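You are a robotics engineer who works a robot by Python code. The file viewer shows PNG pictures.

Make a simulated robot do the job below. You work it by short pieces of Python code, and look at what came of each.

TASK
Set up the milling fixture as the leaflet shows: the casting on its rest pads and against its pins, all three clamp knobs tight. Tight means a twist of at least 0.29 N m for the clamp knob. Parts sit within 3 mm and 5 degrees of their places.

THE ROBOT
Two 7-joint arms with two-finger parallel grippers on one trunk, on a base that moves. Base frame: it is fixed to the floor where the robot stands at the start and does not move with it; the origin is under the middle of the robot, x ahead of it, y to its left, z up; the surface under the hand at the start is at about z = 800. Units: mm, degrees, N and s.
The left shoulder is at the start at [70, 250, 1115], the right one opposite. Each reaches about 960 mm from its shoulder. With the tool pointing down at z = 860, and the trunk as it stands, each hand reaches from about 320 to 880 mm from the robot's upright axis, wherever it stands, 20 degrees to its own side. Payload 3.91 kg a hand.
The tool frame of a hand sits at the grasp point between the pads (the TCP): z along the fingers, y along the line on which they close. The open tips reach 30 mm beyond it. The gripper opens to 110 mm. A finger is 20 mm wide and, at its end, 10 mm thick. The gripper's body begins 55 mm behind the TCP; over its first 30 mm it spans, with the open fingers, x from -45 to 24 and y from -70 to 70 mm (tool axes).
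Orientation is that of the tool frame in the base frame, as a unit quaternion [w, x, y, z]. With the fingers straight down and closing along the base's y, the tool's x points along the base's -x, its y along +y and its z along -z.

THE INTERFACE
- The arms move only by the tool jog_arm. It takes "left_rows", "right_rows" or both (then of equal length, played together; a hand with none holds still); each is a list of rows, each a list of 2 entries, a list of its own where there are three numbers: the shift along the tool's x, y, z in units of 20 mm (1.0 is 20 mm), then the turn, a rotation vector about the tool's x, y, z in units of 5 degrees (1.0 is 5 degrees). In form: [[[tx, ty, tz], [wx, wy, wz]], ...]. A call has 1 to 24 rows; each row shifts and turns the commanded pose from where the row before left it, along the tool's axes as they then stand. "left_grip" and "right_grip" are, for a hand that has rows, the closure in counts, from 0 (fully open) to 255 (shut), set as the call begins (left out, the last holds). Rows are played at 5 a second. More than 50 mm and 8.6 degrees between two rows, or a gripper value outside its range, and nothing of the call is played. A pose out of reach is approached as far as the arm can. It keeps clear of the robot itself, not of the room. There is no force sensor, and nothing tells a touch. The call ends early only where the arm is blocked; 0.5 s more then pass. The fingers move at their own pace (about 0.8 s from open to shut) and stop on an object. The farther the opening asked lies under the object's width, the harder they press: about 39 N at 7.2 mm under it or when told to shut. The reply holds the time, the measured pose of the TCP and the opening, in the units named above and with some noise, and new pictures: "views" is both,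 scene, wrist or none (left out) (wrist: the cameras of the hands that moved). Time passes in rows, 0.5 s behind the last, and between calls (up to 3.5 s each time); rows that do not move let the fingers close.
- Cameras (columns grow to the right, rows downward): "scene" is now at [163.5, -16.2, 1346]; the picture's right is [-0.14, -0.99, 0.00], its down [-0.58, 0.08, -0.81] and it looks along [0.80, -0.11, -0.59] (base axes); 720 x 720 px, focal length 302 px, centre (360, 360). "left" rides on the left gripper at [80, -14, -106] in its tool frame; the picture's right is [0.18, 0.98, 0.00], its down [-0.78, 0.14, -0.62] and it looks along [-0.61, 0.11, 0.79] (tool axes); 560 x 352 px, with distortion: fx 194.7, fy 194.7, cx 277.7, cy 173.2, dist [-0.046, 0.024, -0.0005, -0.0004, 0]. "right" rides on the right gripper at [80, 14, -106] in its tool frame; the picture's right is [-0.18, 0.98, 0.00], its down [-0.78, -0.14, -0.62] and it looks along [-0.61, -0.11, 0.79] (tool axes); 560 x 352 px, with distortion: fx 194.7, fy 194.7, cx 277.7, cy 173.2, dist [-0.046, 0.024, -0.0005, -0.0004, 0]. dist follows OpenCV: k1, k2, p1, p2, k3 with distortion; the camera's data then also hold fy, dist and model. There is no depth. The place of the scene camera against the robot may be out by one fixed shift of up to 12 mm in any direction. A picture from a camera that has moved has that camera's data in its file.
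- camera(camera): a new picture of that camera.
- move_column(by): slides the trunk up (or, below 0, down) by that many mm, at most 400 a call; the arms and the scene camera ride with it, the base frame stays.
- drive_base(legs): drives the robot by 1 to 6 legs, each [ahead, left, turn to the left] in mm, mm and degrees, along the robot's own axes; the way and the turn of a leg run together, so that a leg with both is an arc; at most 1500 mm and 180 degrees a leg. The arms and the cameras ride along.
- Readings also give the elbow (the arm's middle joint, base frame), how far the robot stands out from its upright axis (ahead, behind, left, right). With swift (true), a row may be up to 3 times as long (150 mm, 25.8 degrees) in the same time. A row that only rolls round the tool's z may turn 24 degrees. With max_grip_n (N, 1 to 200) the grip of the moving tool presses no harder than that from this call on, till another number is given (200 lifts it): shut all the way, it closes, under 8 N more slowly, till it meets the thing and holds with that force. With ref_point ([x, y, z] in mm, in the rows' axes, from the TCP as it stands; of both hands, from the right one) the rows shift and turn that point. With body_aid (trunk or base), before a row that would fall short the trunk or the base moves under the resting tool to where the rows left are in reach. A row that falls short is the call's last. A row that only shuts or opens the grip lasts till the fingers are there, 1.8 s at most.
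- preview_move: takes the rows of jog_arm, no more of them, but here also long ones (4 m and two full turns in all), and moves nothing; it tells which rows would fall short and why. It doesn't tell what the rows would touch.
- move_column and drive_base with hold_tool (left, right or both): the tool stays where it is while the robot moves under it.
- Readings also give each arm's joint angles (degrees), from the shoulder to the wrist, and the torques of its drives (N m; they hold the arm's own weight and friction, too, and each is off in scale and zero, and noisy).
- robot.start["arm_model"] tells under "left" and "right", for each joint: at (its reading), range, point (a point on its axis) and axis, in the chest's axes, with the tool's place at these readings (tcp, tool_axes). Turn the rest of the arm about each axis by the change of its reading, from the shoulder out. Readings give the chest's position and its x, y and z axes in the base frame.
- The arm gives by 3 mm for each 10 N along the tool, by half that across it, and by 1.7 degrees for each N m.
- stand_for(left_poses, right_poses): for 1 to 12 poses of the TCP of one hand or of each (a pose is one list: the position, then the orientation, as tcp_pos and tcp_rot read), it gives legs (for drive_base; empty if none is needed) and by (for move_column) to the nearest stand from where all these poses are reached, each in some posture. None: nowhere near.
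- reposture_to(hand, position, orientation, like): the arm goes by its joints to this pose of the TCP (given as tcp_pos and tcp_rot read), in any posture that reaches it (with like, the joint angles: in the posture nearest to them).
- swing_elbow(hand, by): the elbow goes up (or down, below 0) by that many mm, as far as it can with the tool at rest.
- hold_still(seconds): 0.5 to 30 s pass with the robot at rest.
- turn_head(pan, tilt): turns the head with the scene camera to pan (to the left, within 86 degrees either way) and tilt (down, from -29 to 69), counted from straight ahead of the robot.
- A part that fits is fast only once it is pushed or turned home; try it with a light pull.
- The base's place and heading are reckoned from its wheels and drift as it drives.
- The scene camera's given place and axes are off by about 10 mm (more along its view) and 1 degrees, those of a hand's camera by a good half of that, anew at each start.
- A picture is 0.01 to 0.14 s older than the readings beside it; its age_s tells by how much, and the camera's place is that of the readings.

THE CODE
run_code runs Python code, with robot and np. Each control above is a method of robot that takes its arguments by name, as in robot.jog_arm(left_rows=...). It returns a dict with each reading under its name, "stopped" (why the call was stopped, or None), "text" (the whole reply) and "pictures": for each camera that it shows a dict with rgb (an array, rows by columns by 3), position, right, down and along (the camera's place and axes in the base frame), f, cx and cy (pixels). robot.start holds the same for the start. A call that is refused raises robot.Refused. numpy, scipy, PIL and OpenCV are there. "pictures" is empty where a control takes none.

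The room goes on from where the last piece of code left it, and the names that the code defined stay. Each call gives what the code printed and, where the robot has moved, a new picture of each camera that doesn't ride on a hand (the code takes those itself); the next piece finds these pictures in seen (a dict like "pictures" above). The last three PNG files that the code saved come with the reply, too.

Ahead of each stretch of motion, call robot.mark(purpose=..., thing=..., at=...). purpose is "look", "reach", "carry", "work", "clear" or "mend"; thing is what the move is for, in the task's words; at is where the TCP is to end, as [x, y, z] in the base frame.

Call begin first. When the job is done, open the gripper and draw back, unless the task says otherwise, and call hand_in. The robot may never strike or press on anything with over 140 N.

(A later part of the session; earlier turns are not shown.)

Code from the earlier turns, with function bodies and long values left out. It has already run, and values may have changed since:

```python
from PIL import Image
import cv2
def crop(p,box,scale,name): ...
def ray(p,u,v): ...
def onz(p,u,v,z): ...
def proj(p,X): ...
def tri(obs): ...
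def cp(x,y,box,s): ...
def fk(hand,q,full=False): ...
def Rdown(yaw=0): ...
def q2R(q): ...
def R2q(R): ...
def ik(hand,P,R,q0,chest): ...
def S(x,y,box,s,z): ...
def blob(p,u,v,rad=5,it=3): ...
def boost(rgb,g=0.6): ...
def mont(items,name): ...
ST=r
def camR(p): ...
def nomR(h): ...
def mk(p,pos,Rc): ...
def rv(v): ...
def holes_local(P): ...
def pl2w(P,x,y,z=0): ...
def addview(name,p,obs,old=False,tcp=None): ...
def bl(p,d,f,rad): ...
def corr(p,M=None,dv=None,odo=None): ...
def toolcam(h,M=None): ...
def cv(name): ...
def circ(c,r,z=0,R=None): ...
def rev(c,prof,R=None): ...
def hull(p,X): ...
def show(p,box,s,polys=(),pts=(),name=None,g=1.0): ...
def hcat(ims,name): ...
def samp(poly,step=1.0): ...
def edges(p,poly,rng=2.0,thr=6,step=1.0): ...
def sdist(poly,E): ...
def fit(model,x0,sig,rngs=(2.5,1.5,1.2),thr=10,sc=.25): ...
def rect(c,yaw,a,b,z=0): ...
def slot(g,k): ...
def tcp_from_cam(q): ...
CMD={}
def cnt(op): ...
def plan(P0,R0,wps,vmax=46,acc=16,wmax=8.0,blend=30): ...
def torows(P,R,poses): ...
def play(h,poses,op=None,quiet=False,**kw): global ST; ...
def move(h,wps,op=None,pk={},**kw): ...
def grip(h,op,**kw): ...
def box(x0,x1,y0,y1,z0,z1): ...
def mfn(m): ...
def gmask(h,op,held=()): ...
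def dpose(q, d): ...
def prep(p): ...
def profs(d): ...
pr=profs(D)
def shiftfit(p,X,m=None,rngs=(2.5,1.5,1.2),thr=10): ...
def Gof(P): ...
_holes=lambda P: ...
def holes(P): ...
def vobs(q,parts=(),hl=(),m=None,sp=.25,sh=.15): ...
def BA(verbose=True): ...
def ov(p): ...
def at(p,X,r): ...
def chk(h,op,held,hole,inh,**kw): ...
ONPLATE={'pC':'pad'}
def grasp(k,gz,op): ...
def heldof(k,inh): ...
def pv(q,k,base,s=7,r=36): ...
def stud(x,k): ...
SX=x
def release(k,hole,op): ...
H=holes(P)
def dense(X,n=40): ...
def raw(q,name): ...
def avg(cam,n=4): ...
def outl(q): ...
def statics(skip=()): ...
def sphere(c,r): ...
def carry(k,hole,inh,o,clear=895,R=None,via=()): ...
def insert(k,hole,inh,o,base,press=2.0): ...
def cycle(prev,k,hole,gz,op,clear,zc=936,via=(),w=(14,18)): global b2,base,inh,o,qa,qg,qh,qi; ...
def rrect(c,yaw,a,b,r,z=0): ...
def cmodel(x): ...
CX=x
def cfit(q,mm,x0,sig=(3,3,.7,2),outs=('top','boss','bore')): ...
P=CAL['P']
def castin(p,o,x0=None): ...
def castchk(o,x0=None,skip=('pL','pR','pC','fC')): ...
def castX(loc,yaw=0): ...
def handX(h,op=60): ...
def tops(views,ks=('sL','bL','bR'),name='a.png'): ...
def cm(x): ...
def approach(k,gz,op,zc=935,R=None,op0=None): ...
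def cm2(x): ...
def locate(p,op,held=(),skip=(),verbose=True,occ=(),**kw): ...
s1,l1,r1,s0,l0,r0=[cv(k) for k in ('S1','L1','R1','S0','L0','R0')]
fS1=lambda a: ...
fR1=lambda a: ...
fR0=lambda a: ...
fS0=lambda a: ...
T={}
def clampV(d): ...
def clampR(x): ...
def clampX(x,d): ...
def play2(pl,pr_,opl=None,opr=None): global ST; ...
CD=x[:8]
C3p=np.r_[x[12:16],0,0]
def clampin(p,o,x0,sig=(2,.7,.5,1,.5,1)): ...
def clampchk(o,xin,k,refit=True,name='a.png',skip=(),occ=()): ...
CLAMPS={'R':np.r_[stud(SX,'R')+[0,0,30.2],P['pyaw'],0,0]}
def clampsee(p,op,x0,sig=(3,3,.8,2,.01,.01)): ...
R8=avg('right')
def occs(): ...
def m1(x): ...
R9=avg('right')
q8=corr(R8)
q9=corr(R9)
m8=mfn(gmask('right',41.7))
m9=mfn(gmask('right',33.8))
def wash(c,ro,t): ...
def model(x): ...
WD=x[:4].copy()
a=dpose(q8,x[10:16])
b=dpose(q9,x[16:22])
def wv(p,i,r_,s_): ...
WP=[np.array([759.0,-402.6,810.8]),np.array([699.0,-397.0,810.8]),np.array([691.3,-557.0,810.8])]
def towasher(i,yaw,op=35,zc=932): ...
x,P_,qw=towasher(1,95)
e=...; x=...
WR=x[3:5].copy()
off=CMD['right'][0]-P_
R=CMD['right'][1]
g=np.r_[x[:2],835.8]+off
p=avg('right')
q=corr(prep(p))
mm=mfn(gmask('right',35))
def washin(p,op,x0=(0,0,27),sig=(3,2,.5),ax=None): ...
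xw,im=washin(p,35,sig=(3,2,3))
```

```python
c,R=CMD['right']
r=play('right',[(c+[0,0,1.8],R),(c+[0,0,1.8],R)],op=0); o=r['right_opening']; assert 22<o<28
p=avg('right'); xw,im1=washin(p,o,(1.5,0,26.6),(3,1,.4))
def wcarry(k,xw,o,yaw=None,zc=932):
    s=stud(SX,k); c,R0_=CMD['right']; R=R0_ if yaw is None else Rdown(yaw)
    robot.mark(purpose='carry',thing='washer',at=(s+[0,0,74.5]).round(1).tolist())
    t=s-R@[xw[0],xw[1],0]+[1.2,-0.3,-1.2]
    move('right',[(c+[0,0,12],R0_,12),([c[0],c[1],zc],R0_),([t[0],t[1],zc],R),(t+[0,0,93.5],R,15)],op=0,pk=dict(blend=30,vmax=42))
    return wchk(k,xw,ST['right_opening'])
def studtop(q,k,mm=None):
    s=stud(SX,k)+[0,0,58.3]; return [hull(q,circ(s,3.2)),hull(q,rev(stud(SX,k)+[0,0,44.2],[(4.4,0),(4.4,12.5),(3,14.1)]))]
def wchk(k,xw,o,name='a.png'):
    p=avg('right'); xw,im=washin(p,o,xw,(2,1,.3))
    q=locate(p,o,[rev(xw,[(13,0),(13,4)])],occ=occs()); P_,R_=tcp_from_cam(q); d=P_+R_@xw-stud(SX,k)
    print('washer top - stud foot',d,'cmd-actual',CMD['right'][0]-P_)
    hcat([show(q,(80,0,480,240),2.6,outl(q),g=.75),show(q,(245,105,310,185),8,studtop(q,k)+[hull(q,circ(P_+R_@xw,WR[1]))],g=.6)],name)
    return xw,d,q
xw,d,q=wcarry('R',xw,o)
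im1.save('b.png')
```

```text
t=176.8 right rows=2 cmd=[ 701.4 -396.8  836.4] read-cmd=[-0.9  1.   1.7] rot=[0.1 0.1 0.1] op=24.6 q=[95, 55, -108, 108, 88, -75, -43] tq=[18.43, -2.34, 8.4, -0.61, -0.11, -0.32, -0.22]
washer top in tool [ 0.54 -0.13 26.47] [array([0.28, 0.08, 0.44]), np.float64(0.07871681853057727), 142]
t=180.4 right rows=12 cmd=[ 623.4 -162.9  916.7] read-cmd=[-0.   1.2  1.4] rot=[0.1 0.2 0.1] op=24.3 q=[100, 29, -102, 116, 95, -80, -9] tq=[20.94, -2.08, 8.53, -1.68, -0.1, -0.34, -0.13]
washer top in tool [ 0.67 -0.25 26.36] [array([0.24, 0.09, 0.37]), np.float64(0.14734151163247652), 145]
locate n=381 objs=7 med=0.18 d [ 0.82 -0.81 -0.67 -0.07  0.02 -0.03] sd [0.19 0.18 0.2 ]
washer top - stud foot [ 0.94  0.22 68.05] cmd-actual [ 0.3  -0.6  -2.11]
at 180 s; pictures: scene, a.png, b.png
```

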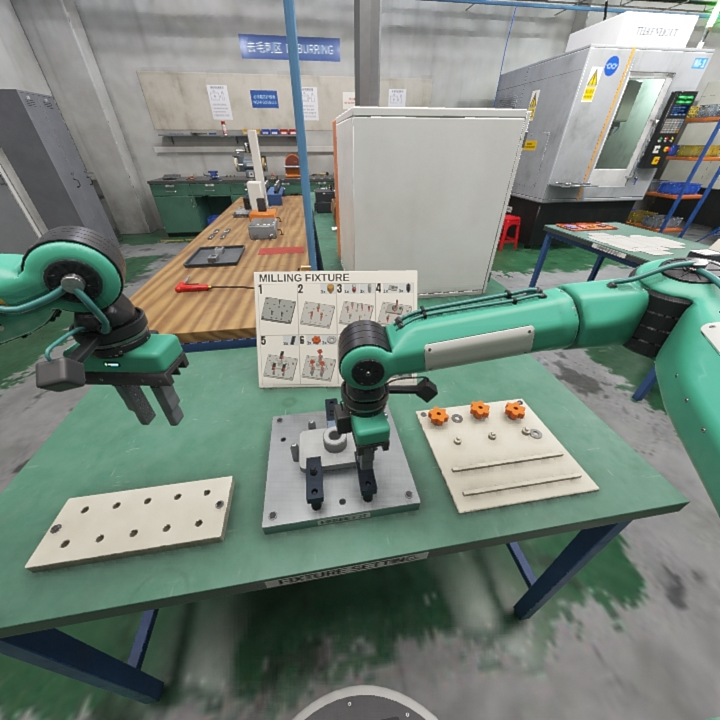

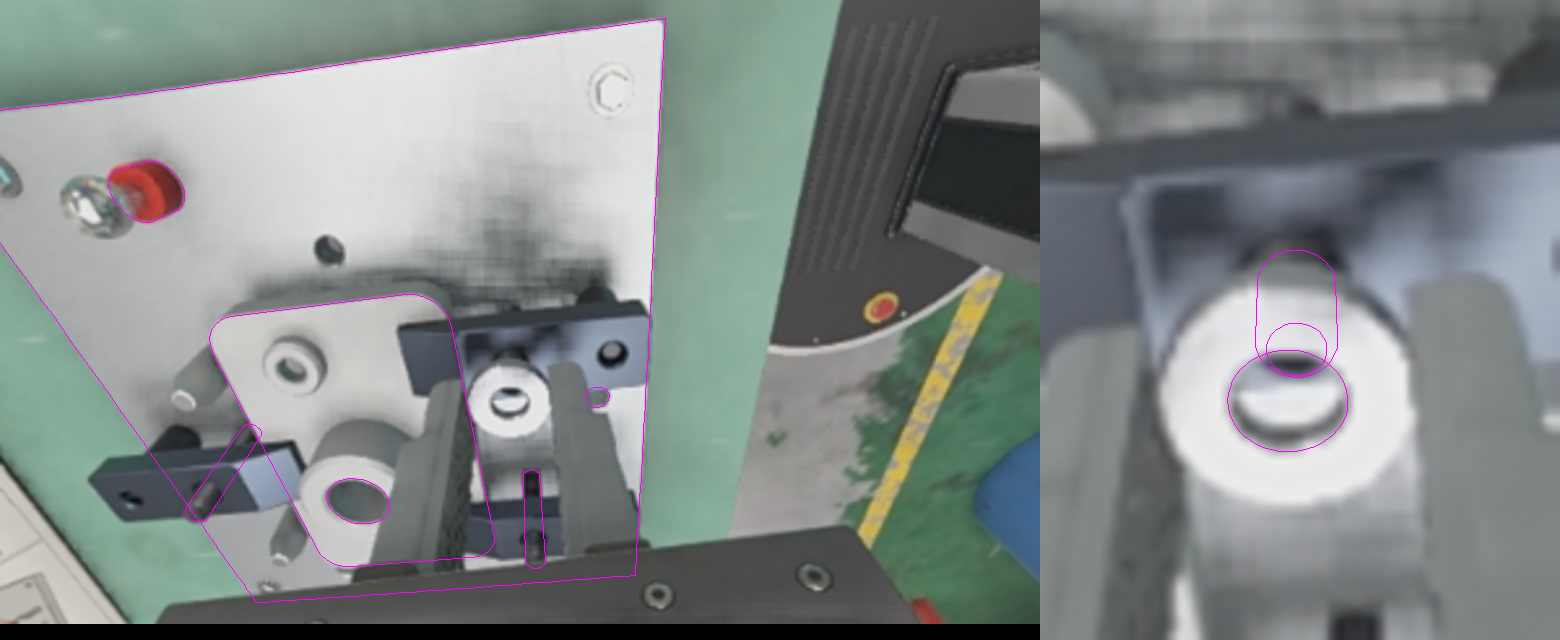

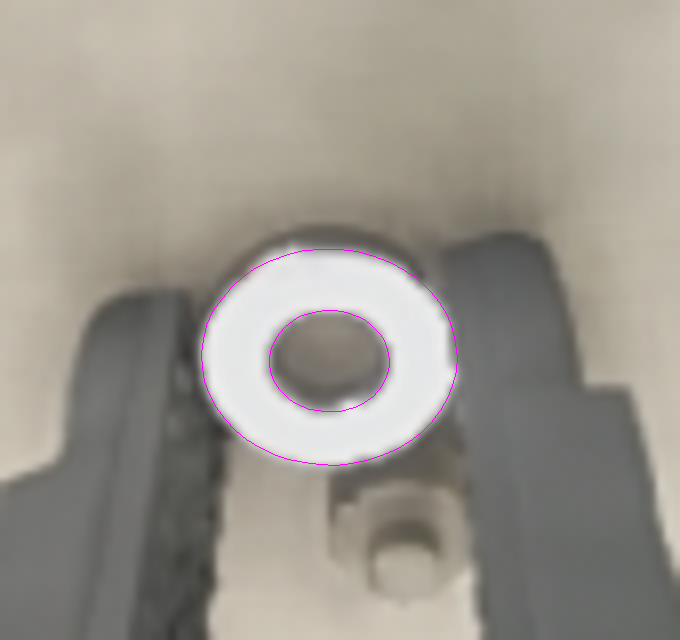

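```python
def wdown(k,xw,d):
    c,R=CMD['right']
    move('right',[(c+[-d[0],-d[1],-3],R,8),(c+[-d[0],-d[1],47.6-d[2]],R,6)],op=0,pk=dict(blend=2))
    return wchk(k,xw,ST['right_opening'])
xw,d,q=wdown('R',xw,d)
```

```text
t=181.5 right rows=4 cmd=[ 622.5 -163.1  896.3] read-cmd=[-0.2  1.   3.1] rot=[ 0.1  0.1 -0.1] op=24.3 q=[99, 29, -103, 116, 93, -79, -8] tq=[19.4, -2.99, 7.06, 0.05, 0.53, -0.29, -0.2]
washer top in tool [ 0.69 -0.21 26.33] [array([0.18, 0.08, 0.29]), np.float64(0.08747548850752876), 117]
locate n=382 objs=7 med=0.18 d [ 0.41 -1.19  0.04 -0.05  0.02  0.03] sd [0.16 0.15 0.18]
washer top - stud foot [-0.66  0.26 48.31] cmd-actual [ 1.02 -0.85 -2.79]
at 181 s; pictures: scene, a.png
```

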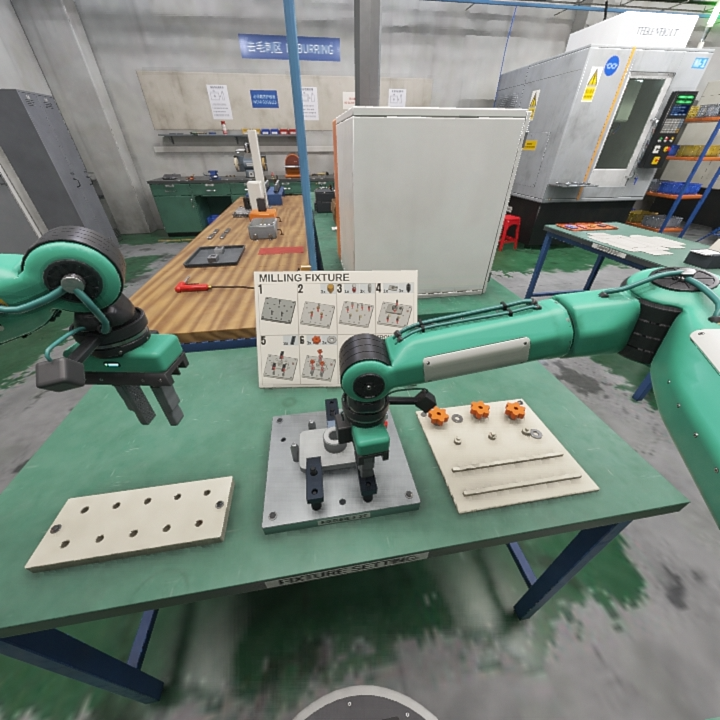

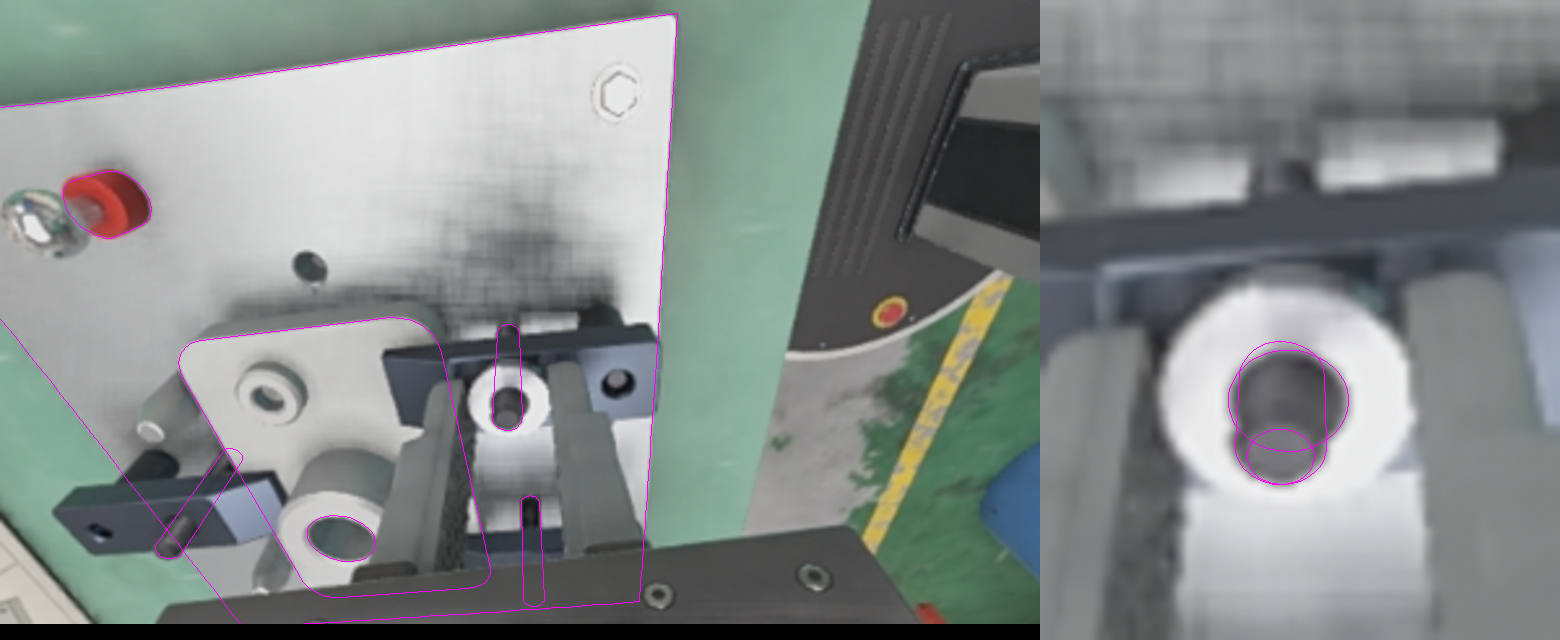

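```python
def wrel(k):
    robot.mark(purpose='clear',thing='washer',at=(stud(SX,k)+[0,0,110]).round(1).tolist())
    c,R=CMD['right']; play('right',[(c+[0,0,1.2],R),(c+[0,0,1.5],R)],op=35)
def towasher(i,yaw,op=35,zc=932):
    w=WP[i]; c=CMD['right'][0]; R=Rdown(yaw)
    robot.mark(purpose='reach',thing='washer',at=[w[0],w[1],837.5])
    move('right',[([c[0],c[1],zc],None),([w[0]+2,w[1]-.5,915],R),([w[0]+2,w[1]-.5,858],R,30)],op=op,pk=dict(blend=25))
    p=avg('right'); q=corr(prep(p)); mm=mfn(gmask('right',op))
    x,*e=fit(lambda x:[(q,circ(x[:3],WR[0]),mm),(q,circ(x[:3],WR[1]),mm),(q,circ(x[:3],WR[1]),mm)],w,[3,3,.7],rngs=(4,2.5,1.5,1.2),thr=7)
    P_,R_=tcp_from_cam(q); print('washer',x,e,'tcp',P_,'cmd-actual',CMD['right'][0]-P_)
    show(q,(190,70,370,210),5,[hull(q,circ(x,WR[0])),hull(q,circ(x,WR[1]))],name='c.png',g=.9)
    return x,P_,q
def wgrasp(x,P_):
    off=CMD['right'][0]-P_; R=CMD['right'][1]; g=np.r_[x[:2],836.6]+[off[0],off[1],-1.2]
    move('right',[(g+[0,0,9],R,10),(g,R,5)],op=35,pk=dict(blend=3))
    p=avg('right'); xw,im=washin(p,35,sig=(3,2,3)); assert abs(xw[0])<4 and abs(xw[1])<2.5 and xw[2]<28,xw
    c,R=CMD['right']
    r=play('right',[(c+[0,0,1.0],R),(c+[0,0,1.0],R)],op=0); o=r['right_opening']; assert 22<o<28
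    p=avg('right'); xw,im1=washin(p,o,(xw[0],0,26.4),(3,1,.4)); im1.save('b.png')
    return xw,o
wrel('R')
x,P_,qw=towasher(2,78)
assert np.linalg.norm(x[:2]-WP[2][:2])<4
xw,o=wgrasp(x,P_)
xw,d,q=wcarry('L',xw,o)
```

```text
t=182.0 right rows=2 cmd=[ 622.5 -163.1  897.8] read-cmd=[-1.2  1.   1.9] rot=[0.1 0.1 0.1] op=34.9 q=[99, 29, -103, 116, 93, -79, -8] tq=[20.65, -1.53, 7.96, -0.98, -0.07, -0.3, -0.12]
t=185.8 right rows=14 cmd=[ 693.3 -557.5  858. ] read-cmd=[-1.2  1.   1.3] rot=[-0.1 -0.1  0.2] op=34.9 q=[97, 71, -108, 102, 90, -78, -48] tq=[14.67, -3.46, 8.7, -0.89, -0.23, -0.22, -0.15]
washer [ 690.87 -555.58  810.61] [array([0.14, 0.32, 0.6 ]), np.float64(0.17812388385612796), 163] tcp [ 692.07 -557.25  859.14] cmd-actual [ 1.23 -0.25 -1.14]
t=186.9 right rows=4 cmd=[ 692.1 -555.8  835.4] read-cmd=[-1.9 -0.4  2.4] rot=[-0.1 -0.2  0.2] op=34.7 q=[94, 71, -108, 102, 88, -76, -47] tq=[14.18, -3.47, 7.44, -0.28, 0.11, -0.22, -0.23]
washer top in tool [-0.81 -0.79 27.1 ] [array([0.38, 0.1 , 0.6 ]), np.float64(0.16516804181565706), 180]
t=187.6 right rows=2 cmd=[ 692.1 -555.8  836.4] read-cmd=[-2.2  0.3  3.1] rot=[-0.1 -0.1  0.2] op=24.4 q=[94, 71, -108, 102, 88, -76, -47] tq=[16.21, -2.3, 8.5, -0.42, -0.14, -0.12, -0.16]
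washer top in tool [-0.15 -0.26 26.41] [array([0.24, 0.08, 0.35]), np.float64(0.08654053901728945), 143]
t=192.3 right rows=18 cmd=[621.3 -73.7 916.7] read-cmd=[-1.   1.3  2.9] rot=[-0.2 -0.1  0.2] op=24.4 q=[101, 16, -101, 108, 97, -79, 13] tq=[21.21, -0.97, 8.83, -1.6, -0.11, -0.22, -0.18]
washer top in tool [-1.59 -0.67 29.11] [array([0.6 , 0.16, 0.99]), np.float64(0.25905682653775897), 140]
locate n=485 objs=7 med=0.30 d [ 1.18 -0.55 -0.41 -0.04  0.1  -0.03] sd [0.16 0.16 0.18]
washer top - stud foot [ 1.41  1.78 65.4 ] cmd-actual [ 0.48 -0.78 -2.22]
at 192 s; pictures: scene, c.png, b.png, a.png
```

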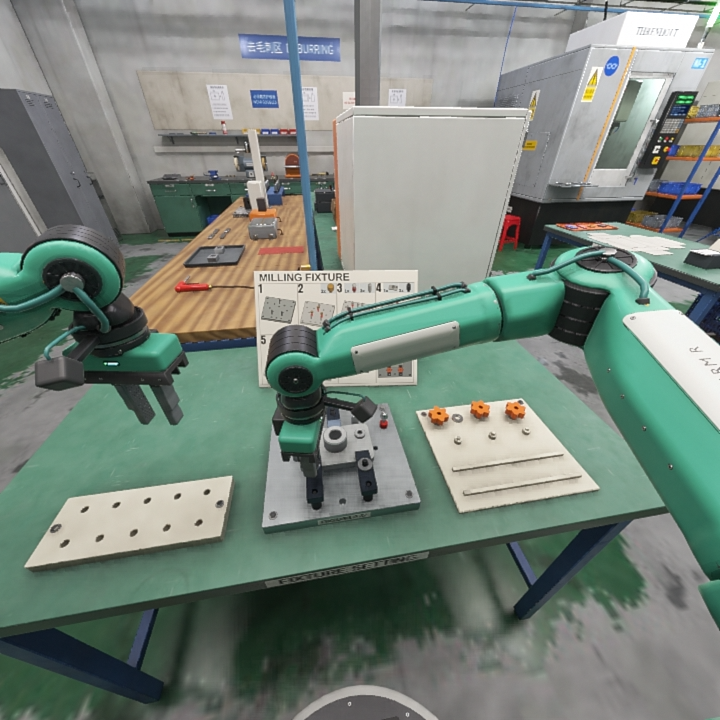

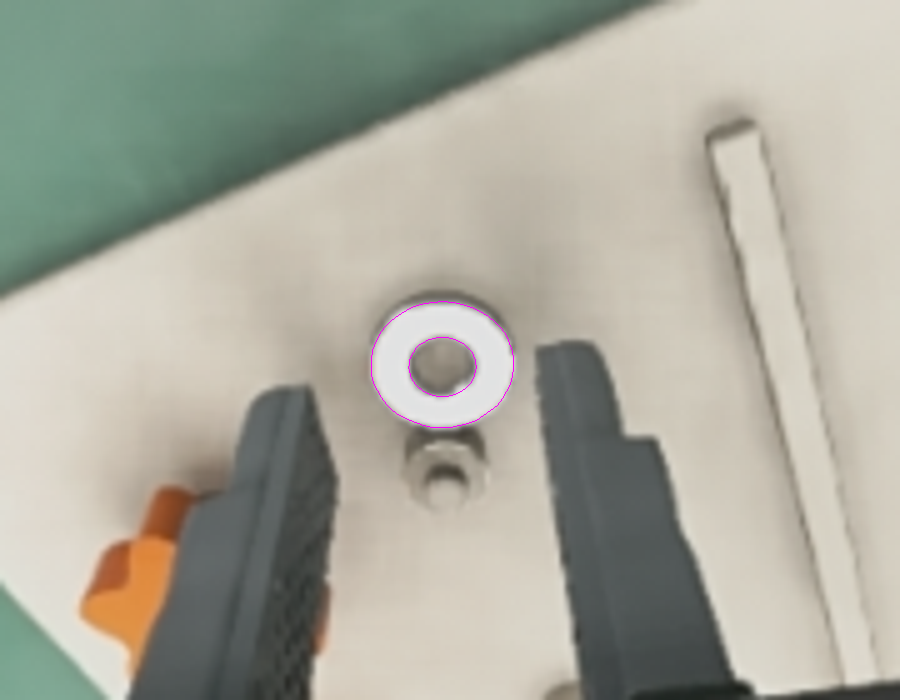

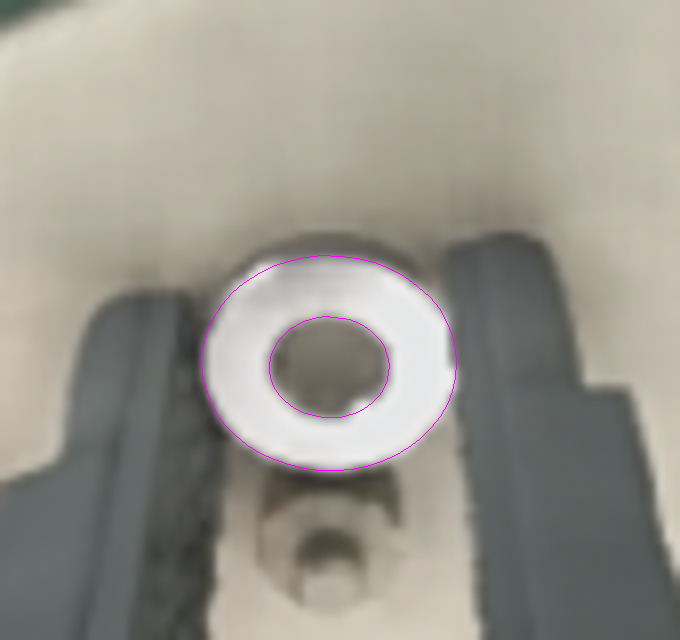

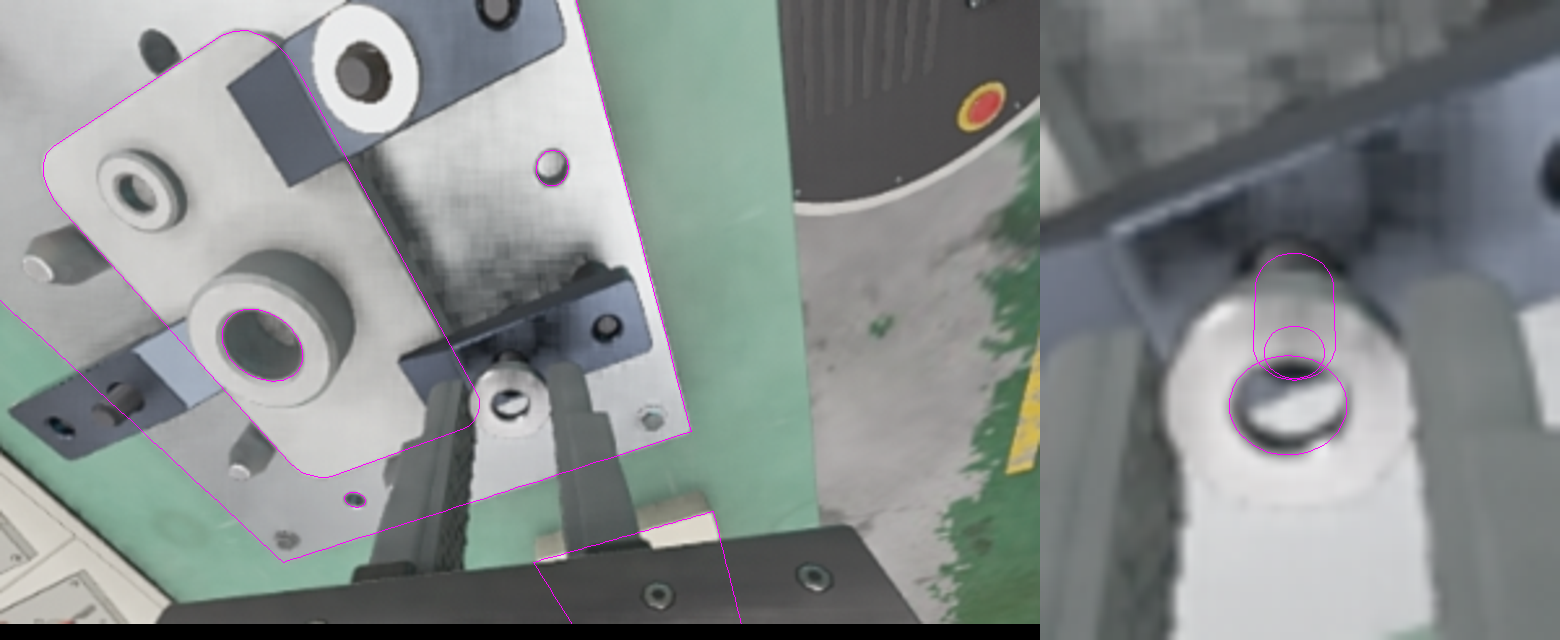

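```python
xw=np.array([-0.15,-0.2,26.4]); P_,R_=tcp_from_cam(q); d=P_+R_@xw-stud(SX,'L'); print(d)
def wchk(k,xw,o,name='a.png'):
    p=avg('right'); x2,im=washin(p,o,xw,(2,1,.02))
    assert np.abs(x2-xw).max()<2.5
    q=locate(p,o,[rev(xw,[(13,0),(13,4)])],occ=occs()); P_,R_=tcp_from_cam(q); d=P_+R_@xw-stud(SX,k)
    print('washer top - stud foot',d,'cmd-actual',CMD['right'][0]-P_)
    hcat([show(q,(80,0,480,240),2.6,outl(q),g=.75),show(q,(245,105,310,185),8,studtop(q,k)+[hull(q,circ(P_+R_@xw,WR[1]))],g=.6)],name)
    return xw,d,q
def wdown(k,xw,d,name='a.png'):
    c,R=CMD['right']
    move('right',[(c+[-.7*d[0],-.7*d[1],-3],R,8),(c+[-.7*d[0],-.7*d[1],48.0-d[2]],R,6)],op=0,pk=dict(blend=2))
    return wchk(k,xw,ST['right_opening'],name)
xw,d,q=wdown('L',xw,d,name='d.png')
assert abs(d[2]-48.2)<1.5
wrel('L')
x,P_,qw=towasher(0,91)
```

```text
[ 0.66  0.48 68.12]
t=193.4 right rows=4 cmd=[620.9 -74.1 896.6] read-cmd=[-0.8  1.3  2. ] rot=[ 0.2 -0.3  0.2] op=24.4 q=[99, 16, -103, 108, 95, -78, 13] tq=[20.67, -0.98, 7.39, -0.14, 0.55, -0.81, -0.2]
washer top in tool [-0.03 -0.22 26.4 ] [array([0.09, 0.08, 0.02]), np.float64(0.1957070736053303), 115]
locate n=458 objs=7 med=0.29 d [ 0.5  -0.78  0.4  -0.13 -0.05 -0.05] sd [0.13 0.14 0.17]
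washer top - stud foot [-0.51  0.07 48.45] cmd-actual [ 1.31 -0.65 -2.67]
t=194.2 right rows=2 cmd=[620.9 -74.1 898.1] read-cmd=[-3.   1.   1.2] rot=[ 0.1 -0.1  0.2] op=34.7 q=[99, 15, -102, 108, 95, -78, 14] tq=[21.55, -1.07, 8.41, -1.78, -0.13, -0.27, -0.16]
t=197.8 right rows=13 cmd=[ 761.  -403.1  858. ] read-cmd=[-3.5  2.8  1.3] rot=[ 0.1 -0.1  0.1] op=34.7 q=[95, 50, -107, 97, 92, -77, -45] tq=[20.47, -2.72, 8.63, -1.01, -0.21, -0.32, -0.13]
washer [ 758.63 -401.09  809.75] [array([0.11, 0.42, 0.78]), np.float64(0.1795737433254135), 168] tcp [ 758.35 -399.86  858.27] cmd-actual [ 2.65 -3.24 -0.27]
at 198 s; pictures: scene, d.png, c.png
```

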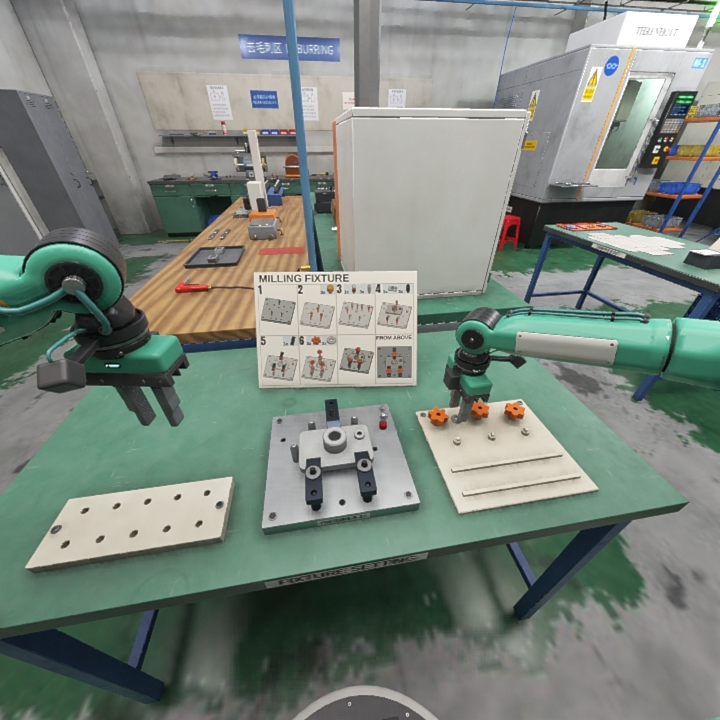

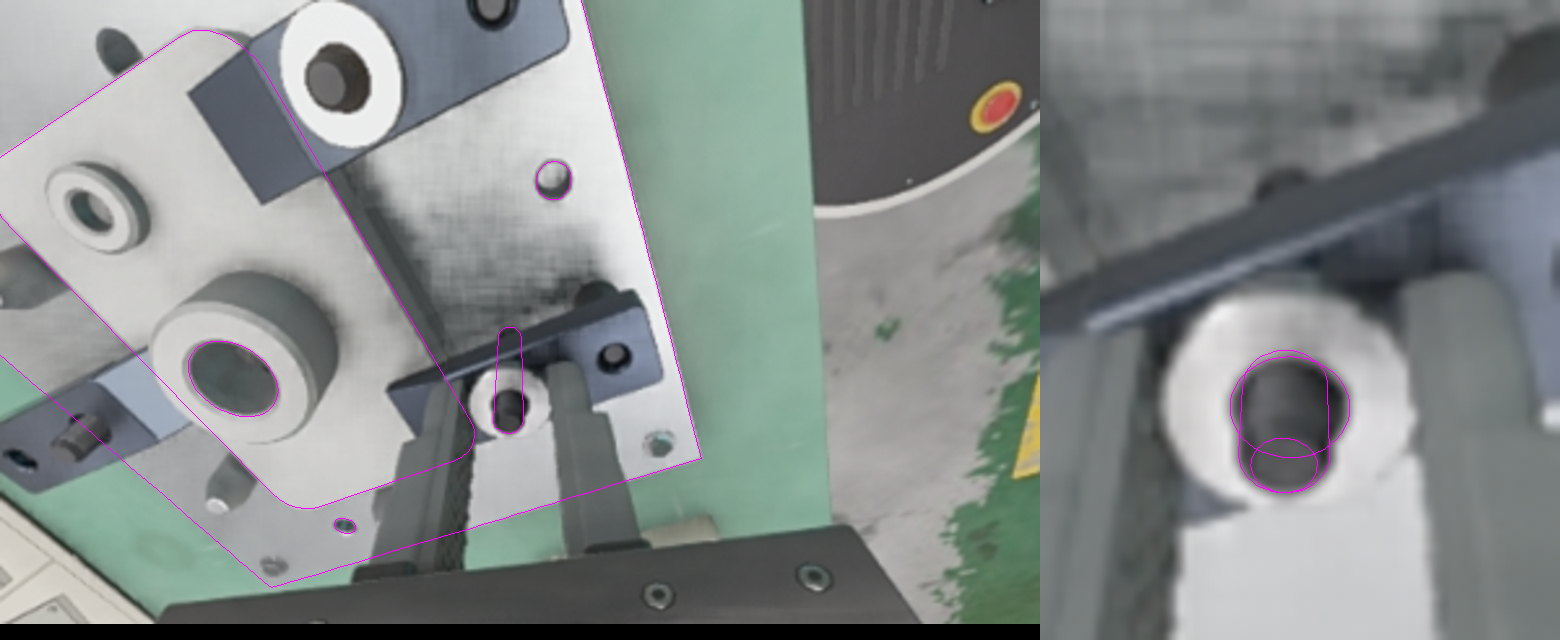

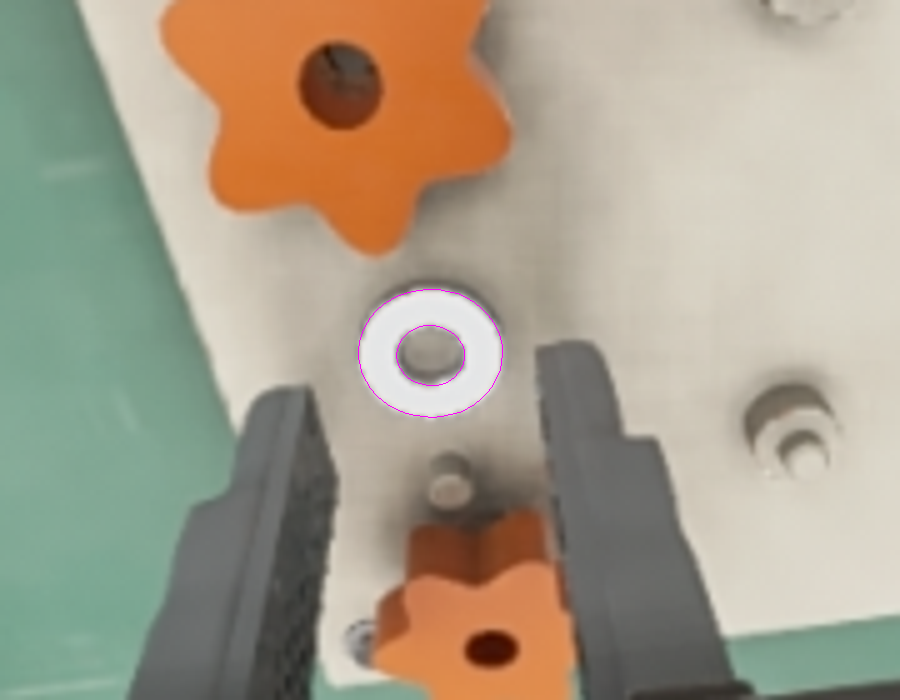

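```python
xw,o=wgrasp(x,P_)
xw[2]=26.4
xw,d,q=wcarry('F',xw,o)
assert np.abs(d[:2]).max()<3
xw,d,q=wdown('F',xw,d,name='d.png')
```

```text
t=198.8 right rows=4 cmd=[ 761.3 -404.3  835.4] read-cmd=[-0.1  0.4  2.1] rot=[ 0.1 -0.1  0.1] op=34.8 q=[93, 50, -107, 96, 90, -75, -46] tq=[18.4, -3.05, 7.3, -0.66, -0.31, 0.11, -0.22]
washer top in tool [-1.77  1.4  27.45] [array([0.34, 0.08, 0.54]), np.float64(0.08130112737492295), 176]
t=199.6 right rows=2 cmd=[ 761.3 -404.3  836.4] read-cmd=[-0.3  0.5  1.6] rot=[-0.1 -0.1  0.1] op=24.4 q=[93, 50, -107, 96, 90, -75, -46] tq=[19.47, -2.09, 8.15, -0.26, -0.1, -0.17, -0.21]
washer top in tool [-1.33 -0.23 27.08] [array([0.43, 0.1 , 0.68]), np.float64(0.0796976674941702), 145]
t=203.2 right rows=13 cmd=[ 756.1 -116.9  916.7] read-cmd=[-1.6  0.7  3.2] rot=[-0.1 -0.1  0.1] op=24.4 q=[98, 18, -101, 88, 98, -82, -22] tq=[24.71, -1.44, 8.81, -1.6, -0.16, -0.18, -0.23]
washer top in tool [-0.73 -0.19 26.4 ] [array([0.08, 0.08, 0.02]), np.float64(0.20411019953865916), 144]
locate n=370 objs=6 med=0.19 d [ 0.81 -0.5  -0.19 -0.1  -0.06 -0.06] sd [0.16 0.17 0.21]
washer top - stud foot [-0.13  0.32 68.68] cmd-actual [ 1.35 -0.64 -2.78]
t=204.5 right rows=4 cmd=[ 756.1 -117.1  896. ] read-cmd=[-0.6  0.5  3.3] rot=[-0.1 -0.2 -0. ] op=24.4 q=[98, 18, -103, 88, 97, -80, -22] tq=[22.39, -1.48, 7.1, -0.97, 0.19, -0.32, -0.13]
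washer top in tool [-0.87 -0.22 26.4 ] [array([0.08, 0.07, 0.02]), np.float64(0.07889713373253002), 111]
locate n=354 objs=6 med=0.22 d [ 0.01  0.04  0.93 -0.03  0.04 -0.07] sd [0.14 0.15 0.19]
washer top - stud foot [ 0.31  0.28 48.56] cmd-actual [ 1.11 -0.83 -3.34]
at 204 s; pictures: scene, b.png, a.png, d.png
```

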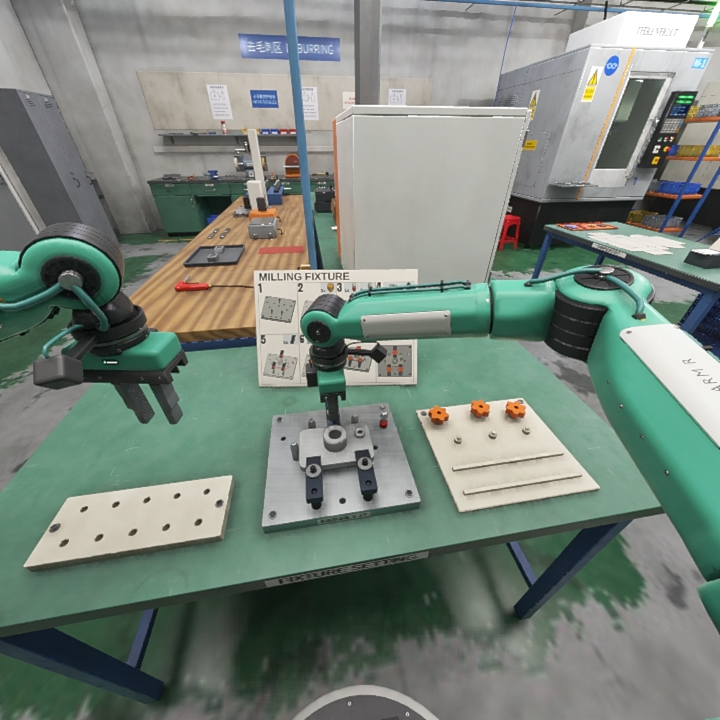

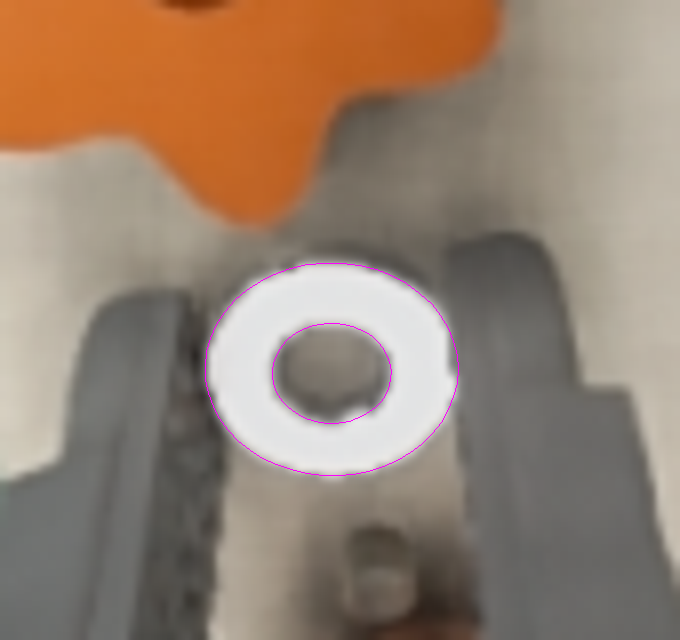

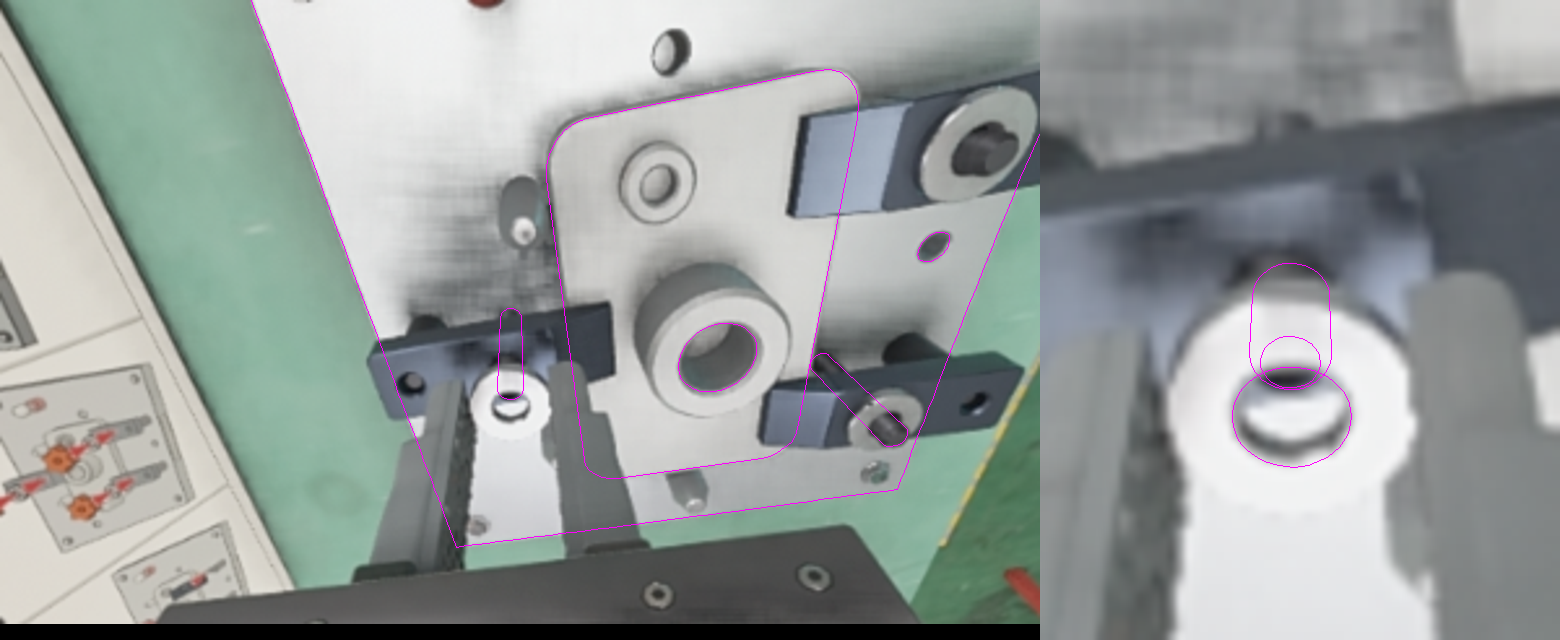

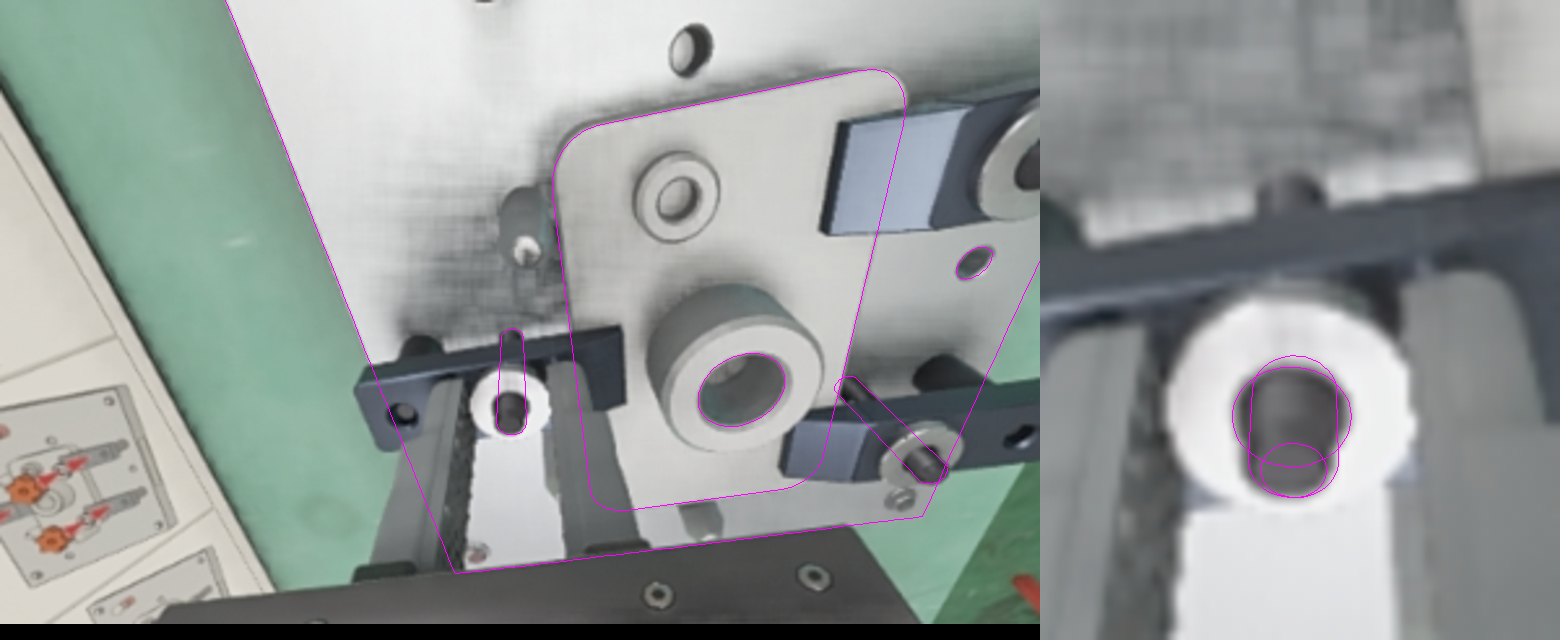

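```python
mmq=mfn(gmask('right',24.4)); qF=q
def cm3(x):
    c=pl2w(P,x[0],x[1],x[2]); return [(qF,rrect(c,P['pyaw']+x[3],x[4],x[5],CX[6]),mmq),(qF,circ(c,12.5,x[6]),mmq),(qF,rev(c,[(23,0),(23,x[6]-1),(22,x[6])]),mmq)]
x,*e=fit(cm3,[0,1,30,0,45.3,69.8,27.5],[3,3,.3,2,.3,.3,1],rngs=(2.5,1.5,1.2),thr=7); print('casting',x,e)
show(qF,(250,0,480,210),5.5,[hull(qF,X) for _,X,_ in cm3(x)]+[hull(qF,rev(H[k],pr['pin'])) for k in ('bL','bR','sL')],name='a.png',g=.8)
def star(c,ph,rt,rv_,z=0,n=120):
    t=np.linspace(0,2*np.pi,n,endpoint=False); u=np.abs(np.cos(3*(t-np.radians(ph))))
    r=rv_+(rt-rv_)*u**2
    return np.array(c)+np.stack([r*np.cos(t),r*np.sin(t),np.full(n,z)],1)
def rectify(p,c,z,half=34,s=6):
    g=np.linspace(-half,half,2*half*s); Y,X=np.meshgrid(-g,-g)
    uv=proj(p,np.stack([c[0]+X.ravel(),c[1]+Y.ravel(),np.full(X.size,z)],1)).astype(np.float32)
    return Image.fromarray(cv2.remap(p['rgb'],uv[:,0].reshape(X.shape),uv[:,1].reshape(X.shape),cv2.INTER_CUBIC))
KP=[T['k1'].copy(),T['k2'].copy(),T['k3'].copy()]
hcat([rectify(r1,k,837) for k in KP],'b.png')
hcat([rectify(s1,k,837) for k in KP]+[rectify(qw,KP[1],837)],'c.png')
```

```text
casting [-1.53  2.42 27.9  -0.01 45.33 70.81 26.73] [array([0.15, 0.26, 0.47, 0.09, 0.15, 0.21, 0.19]), np.float64(0.25456422919122557), 613]
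at 204 s; pictures: a.png, b.png, c.png
```

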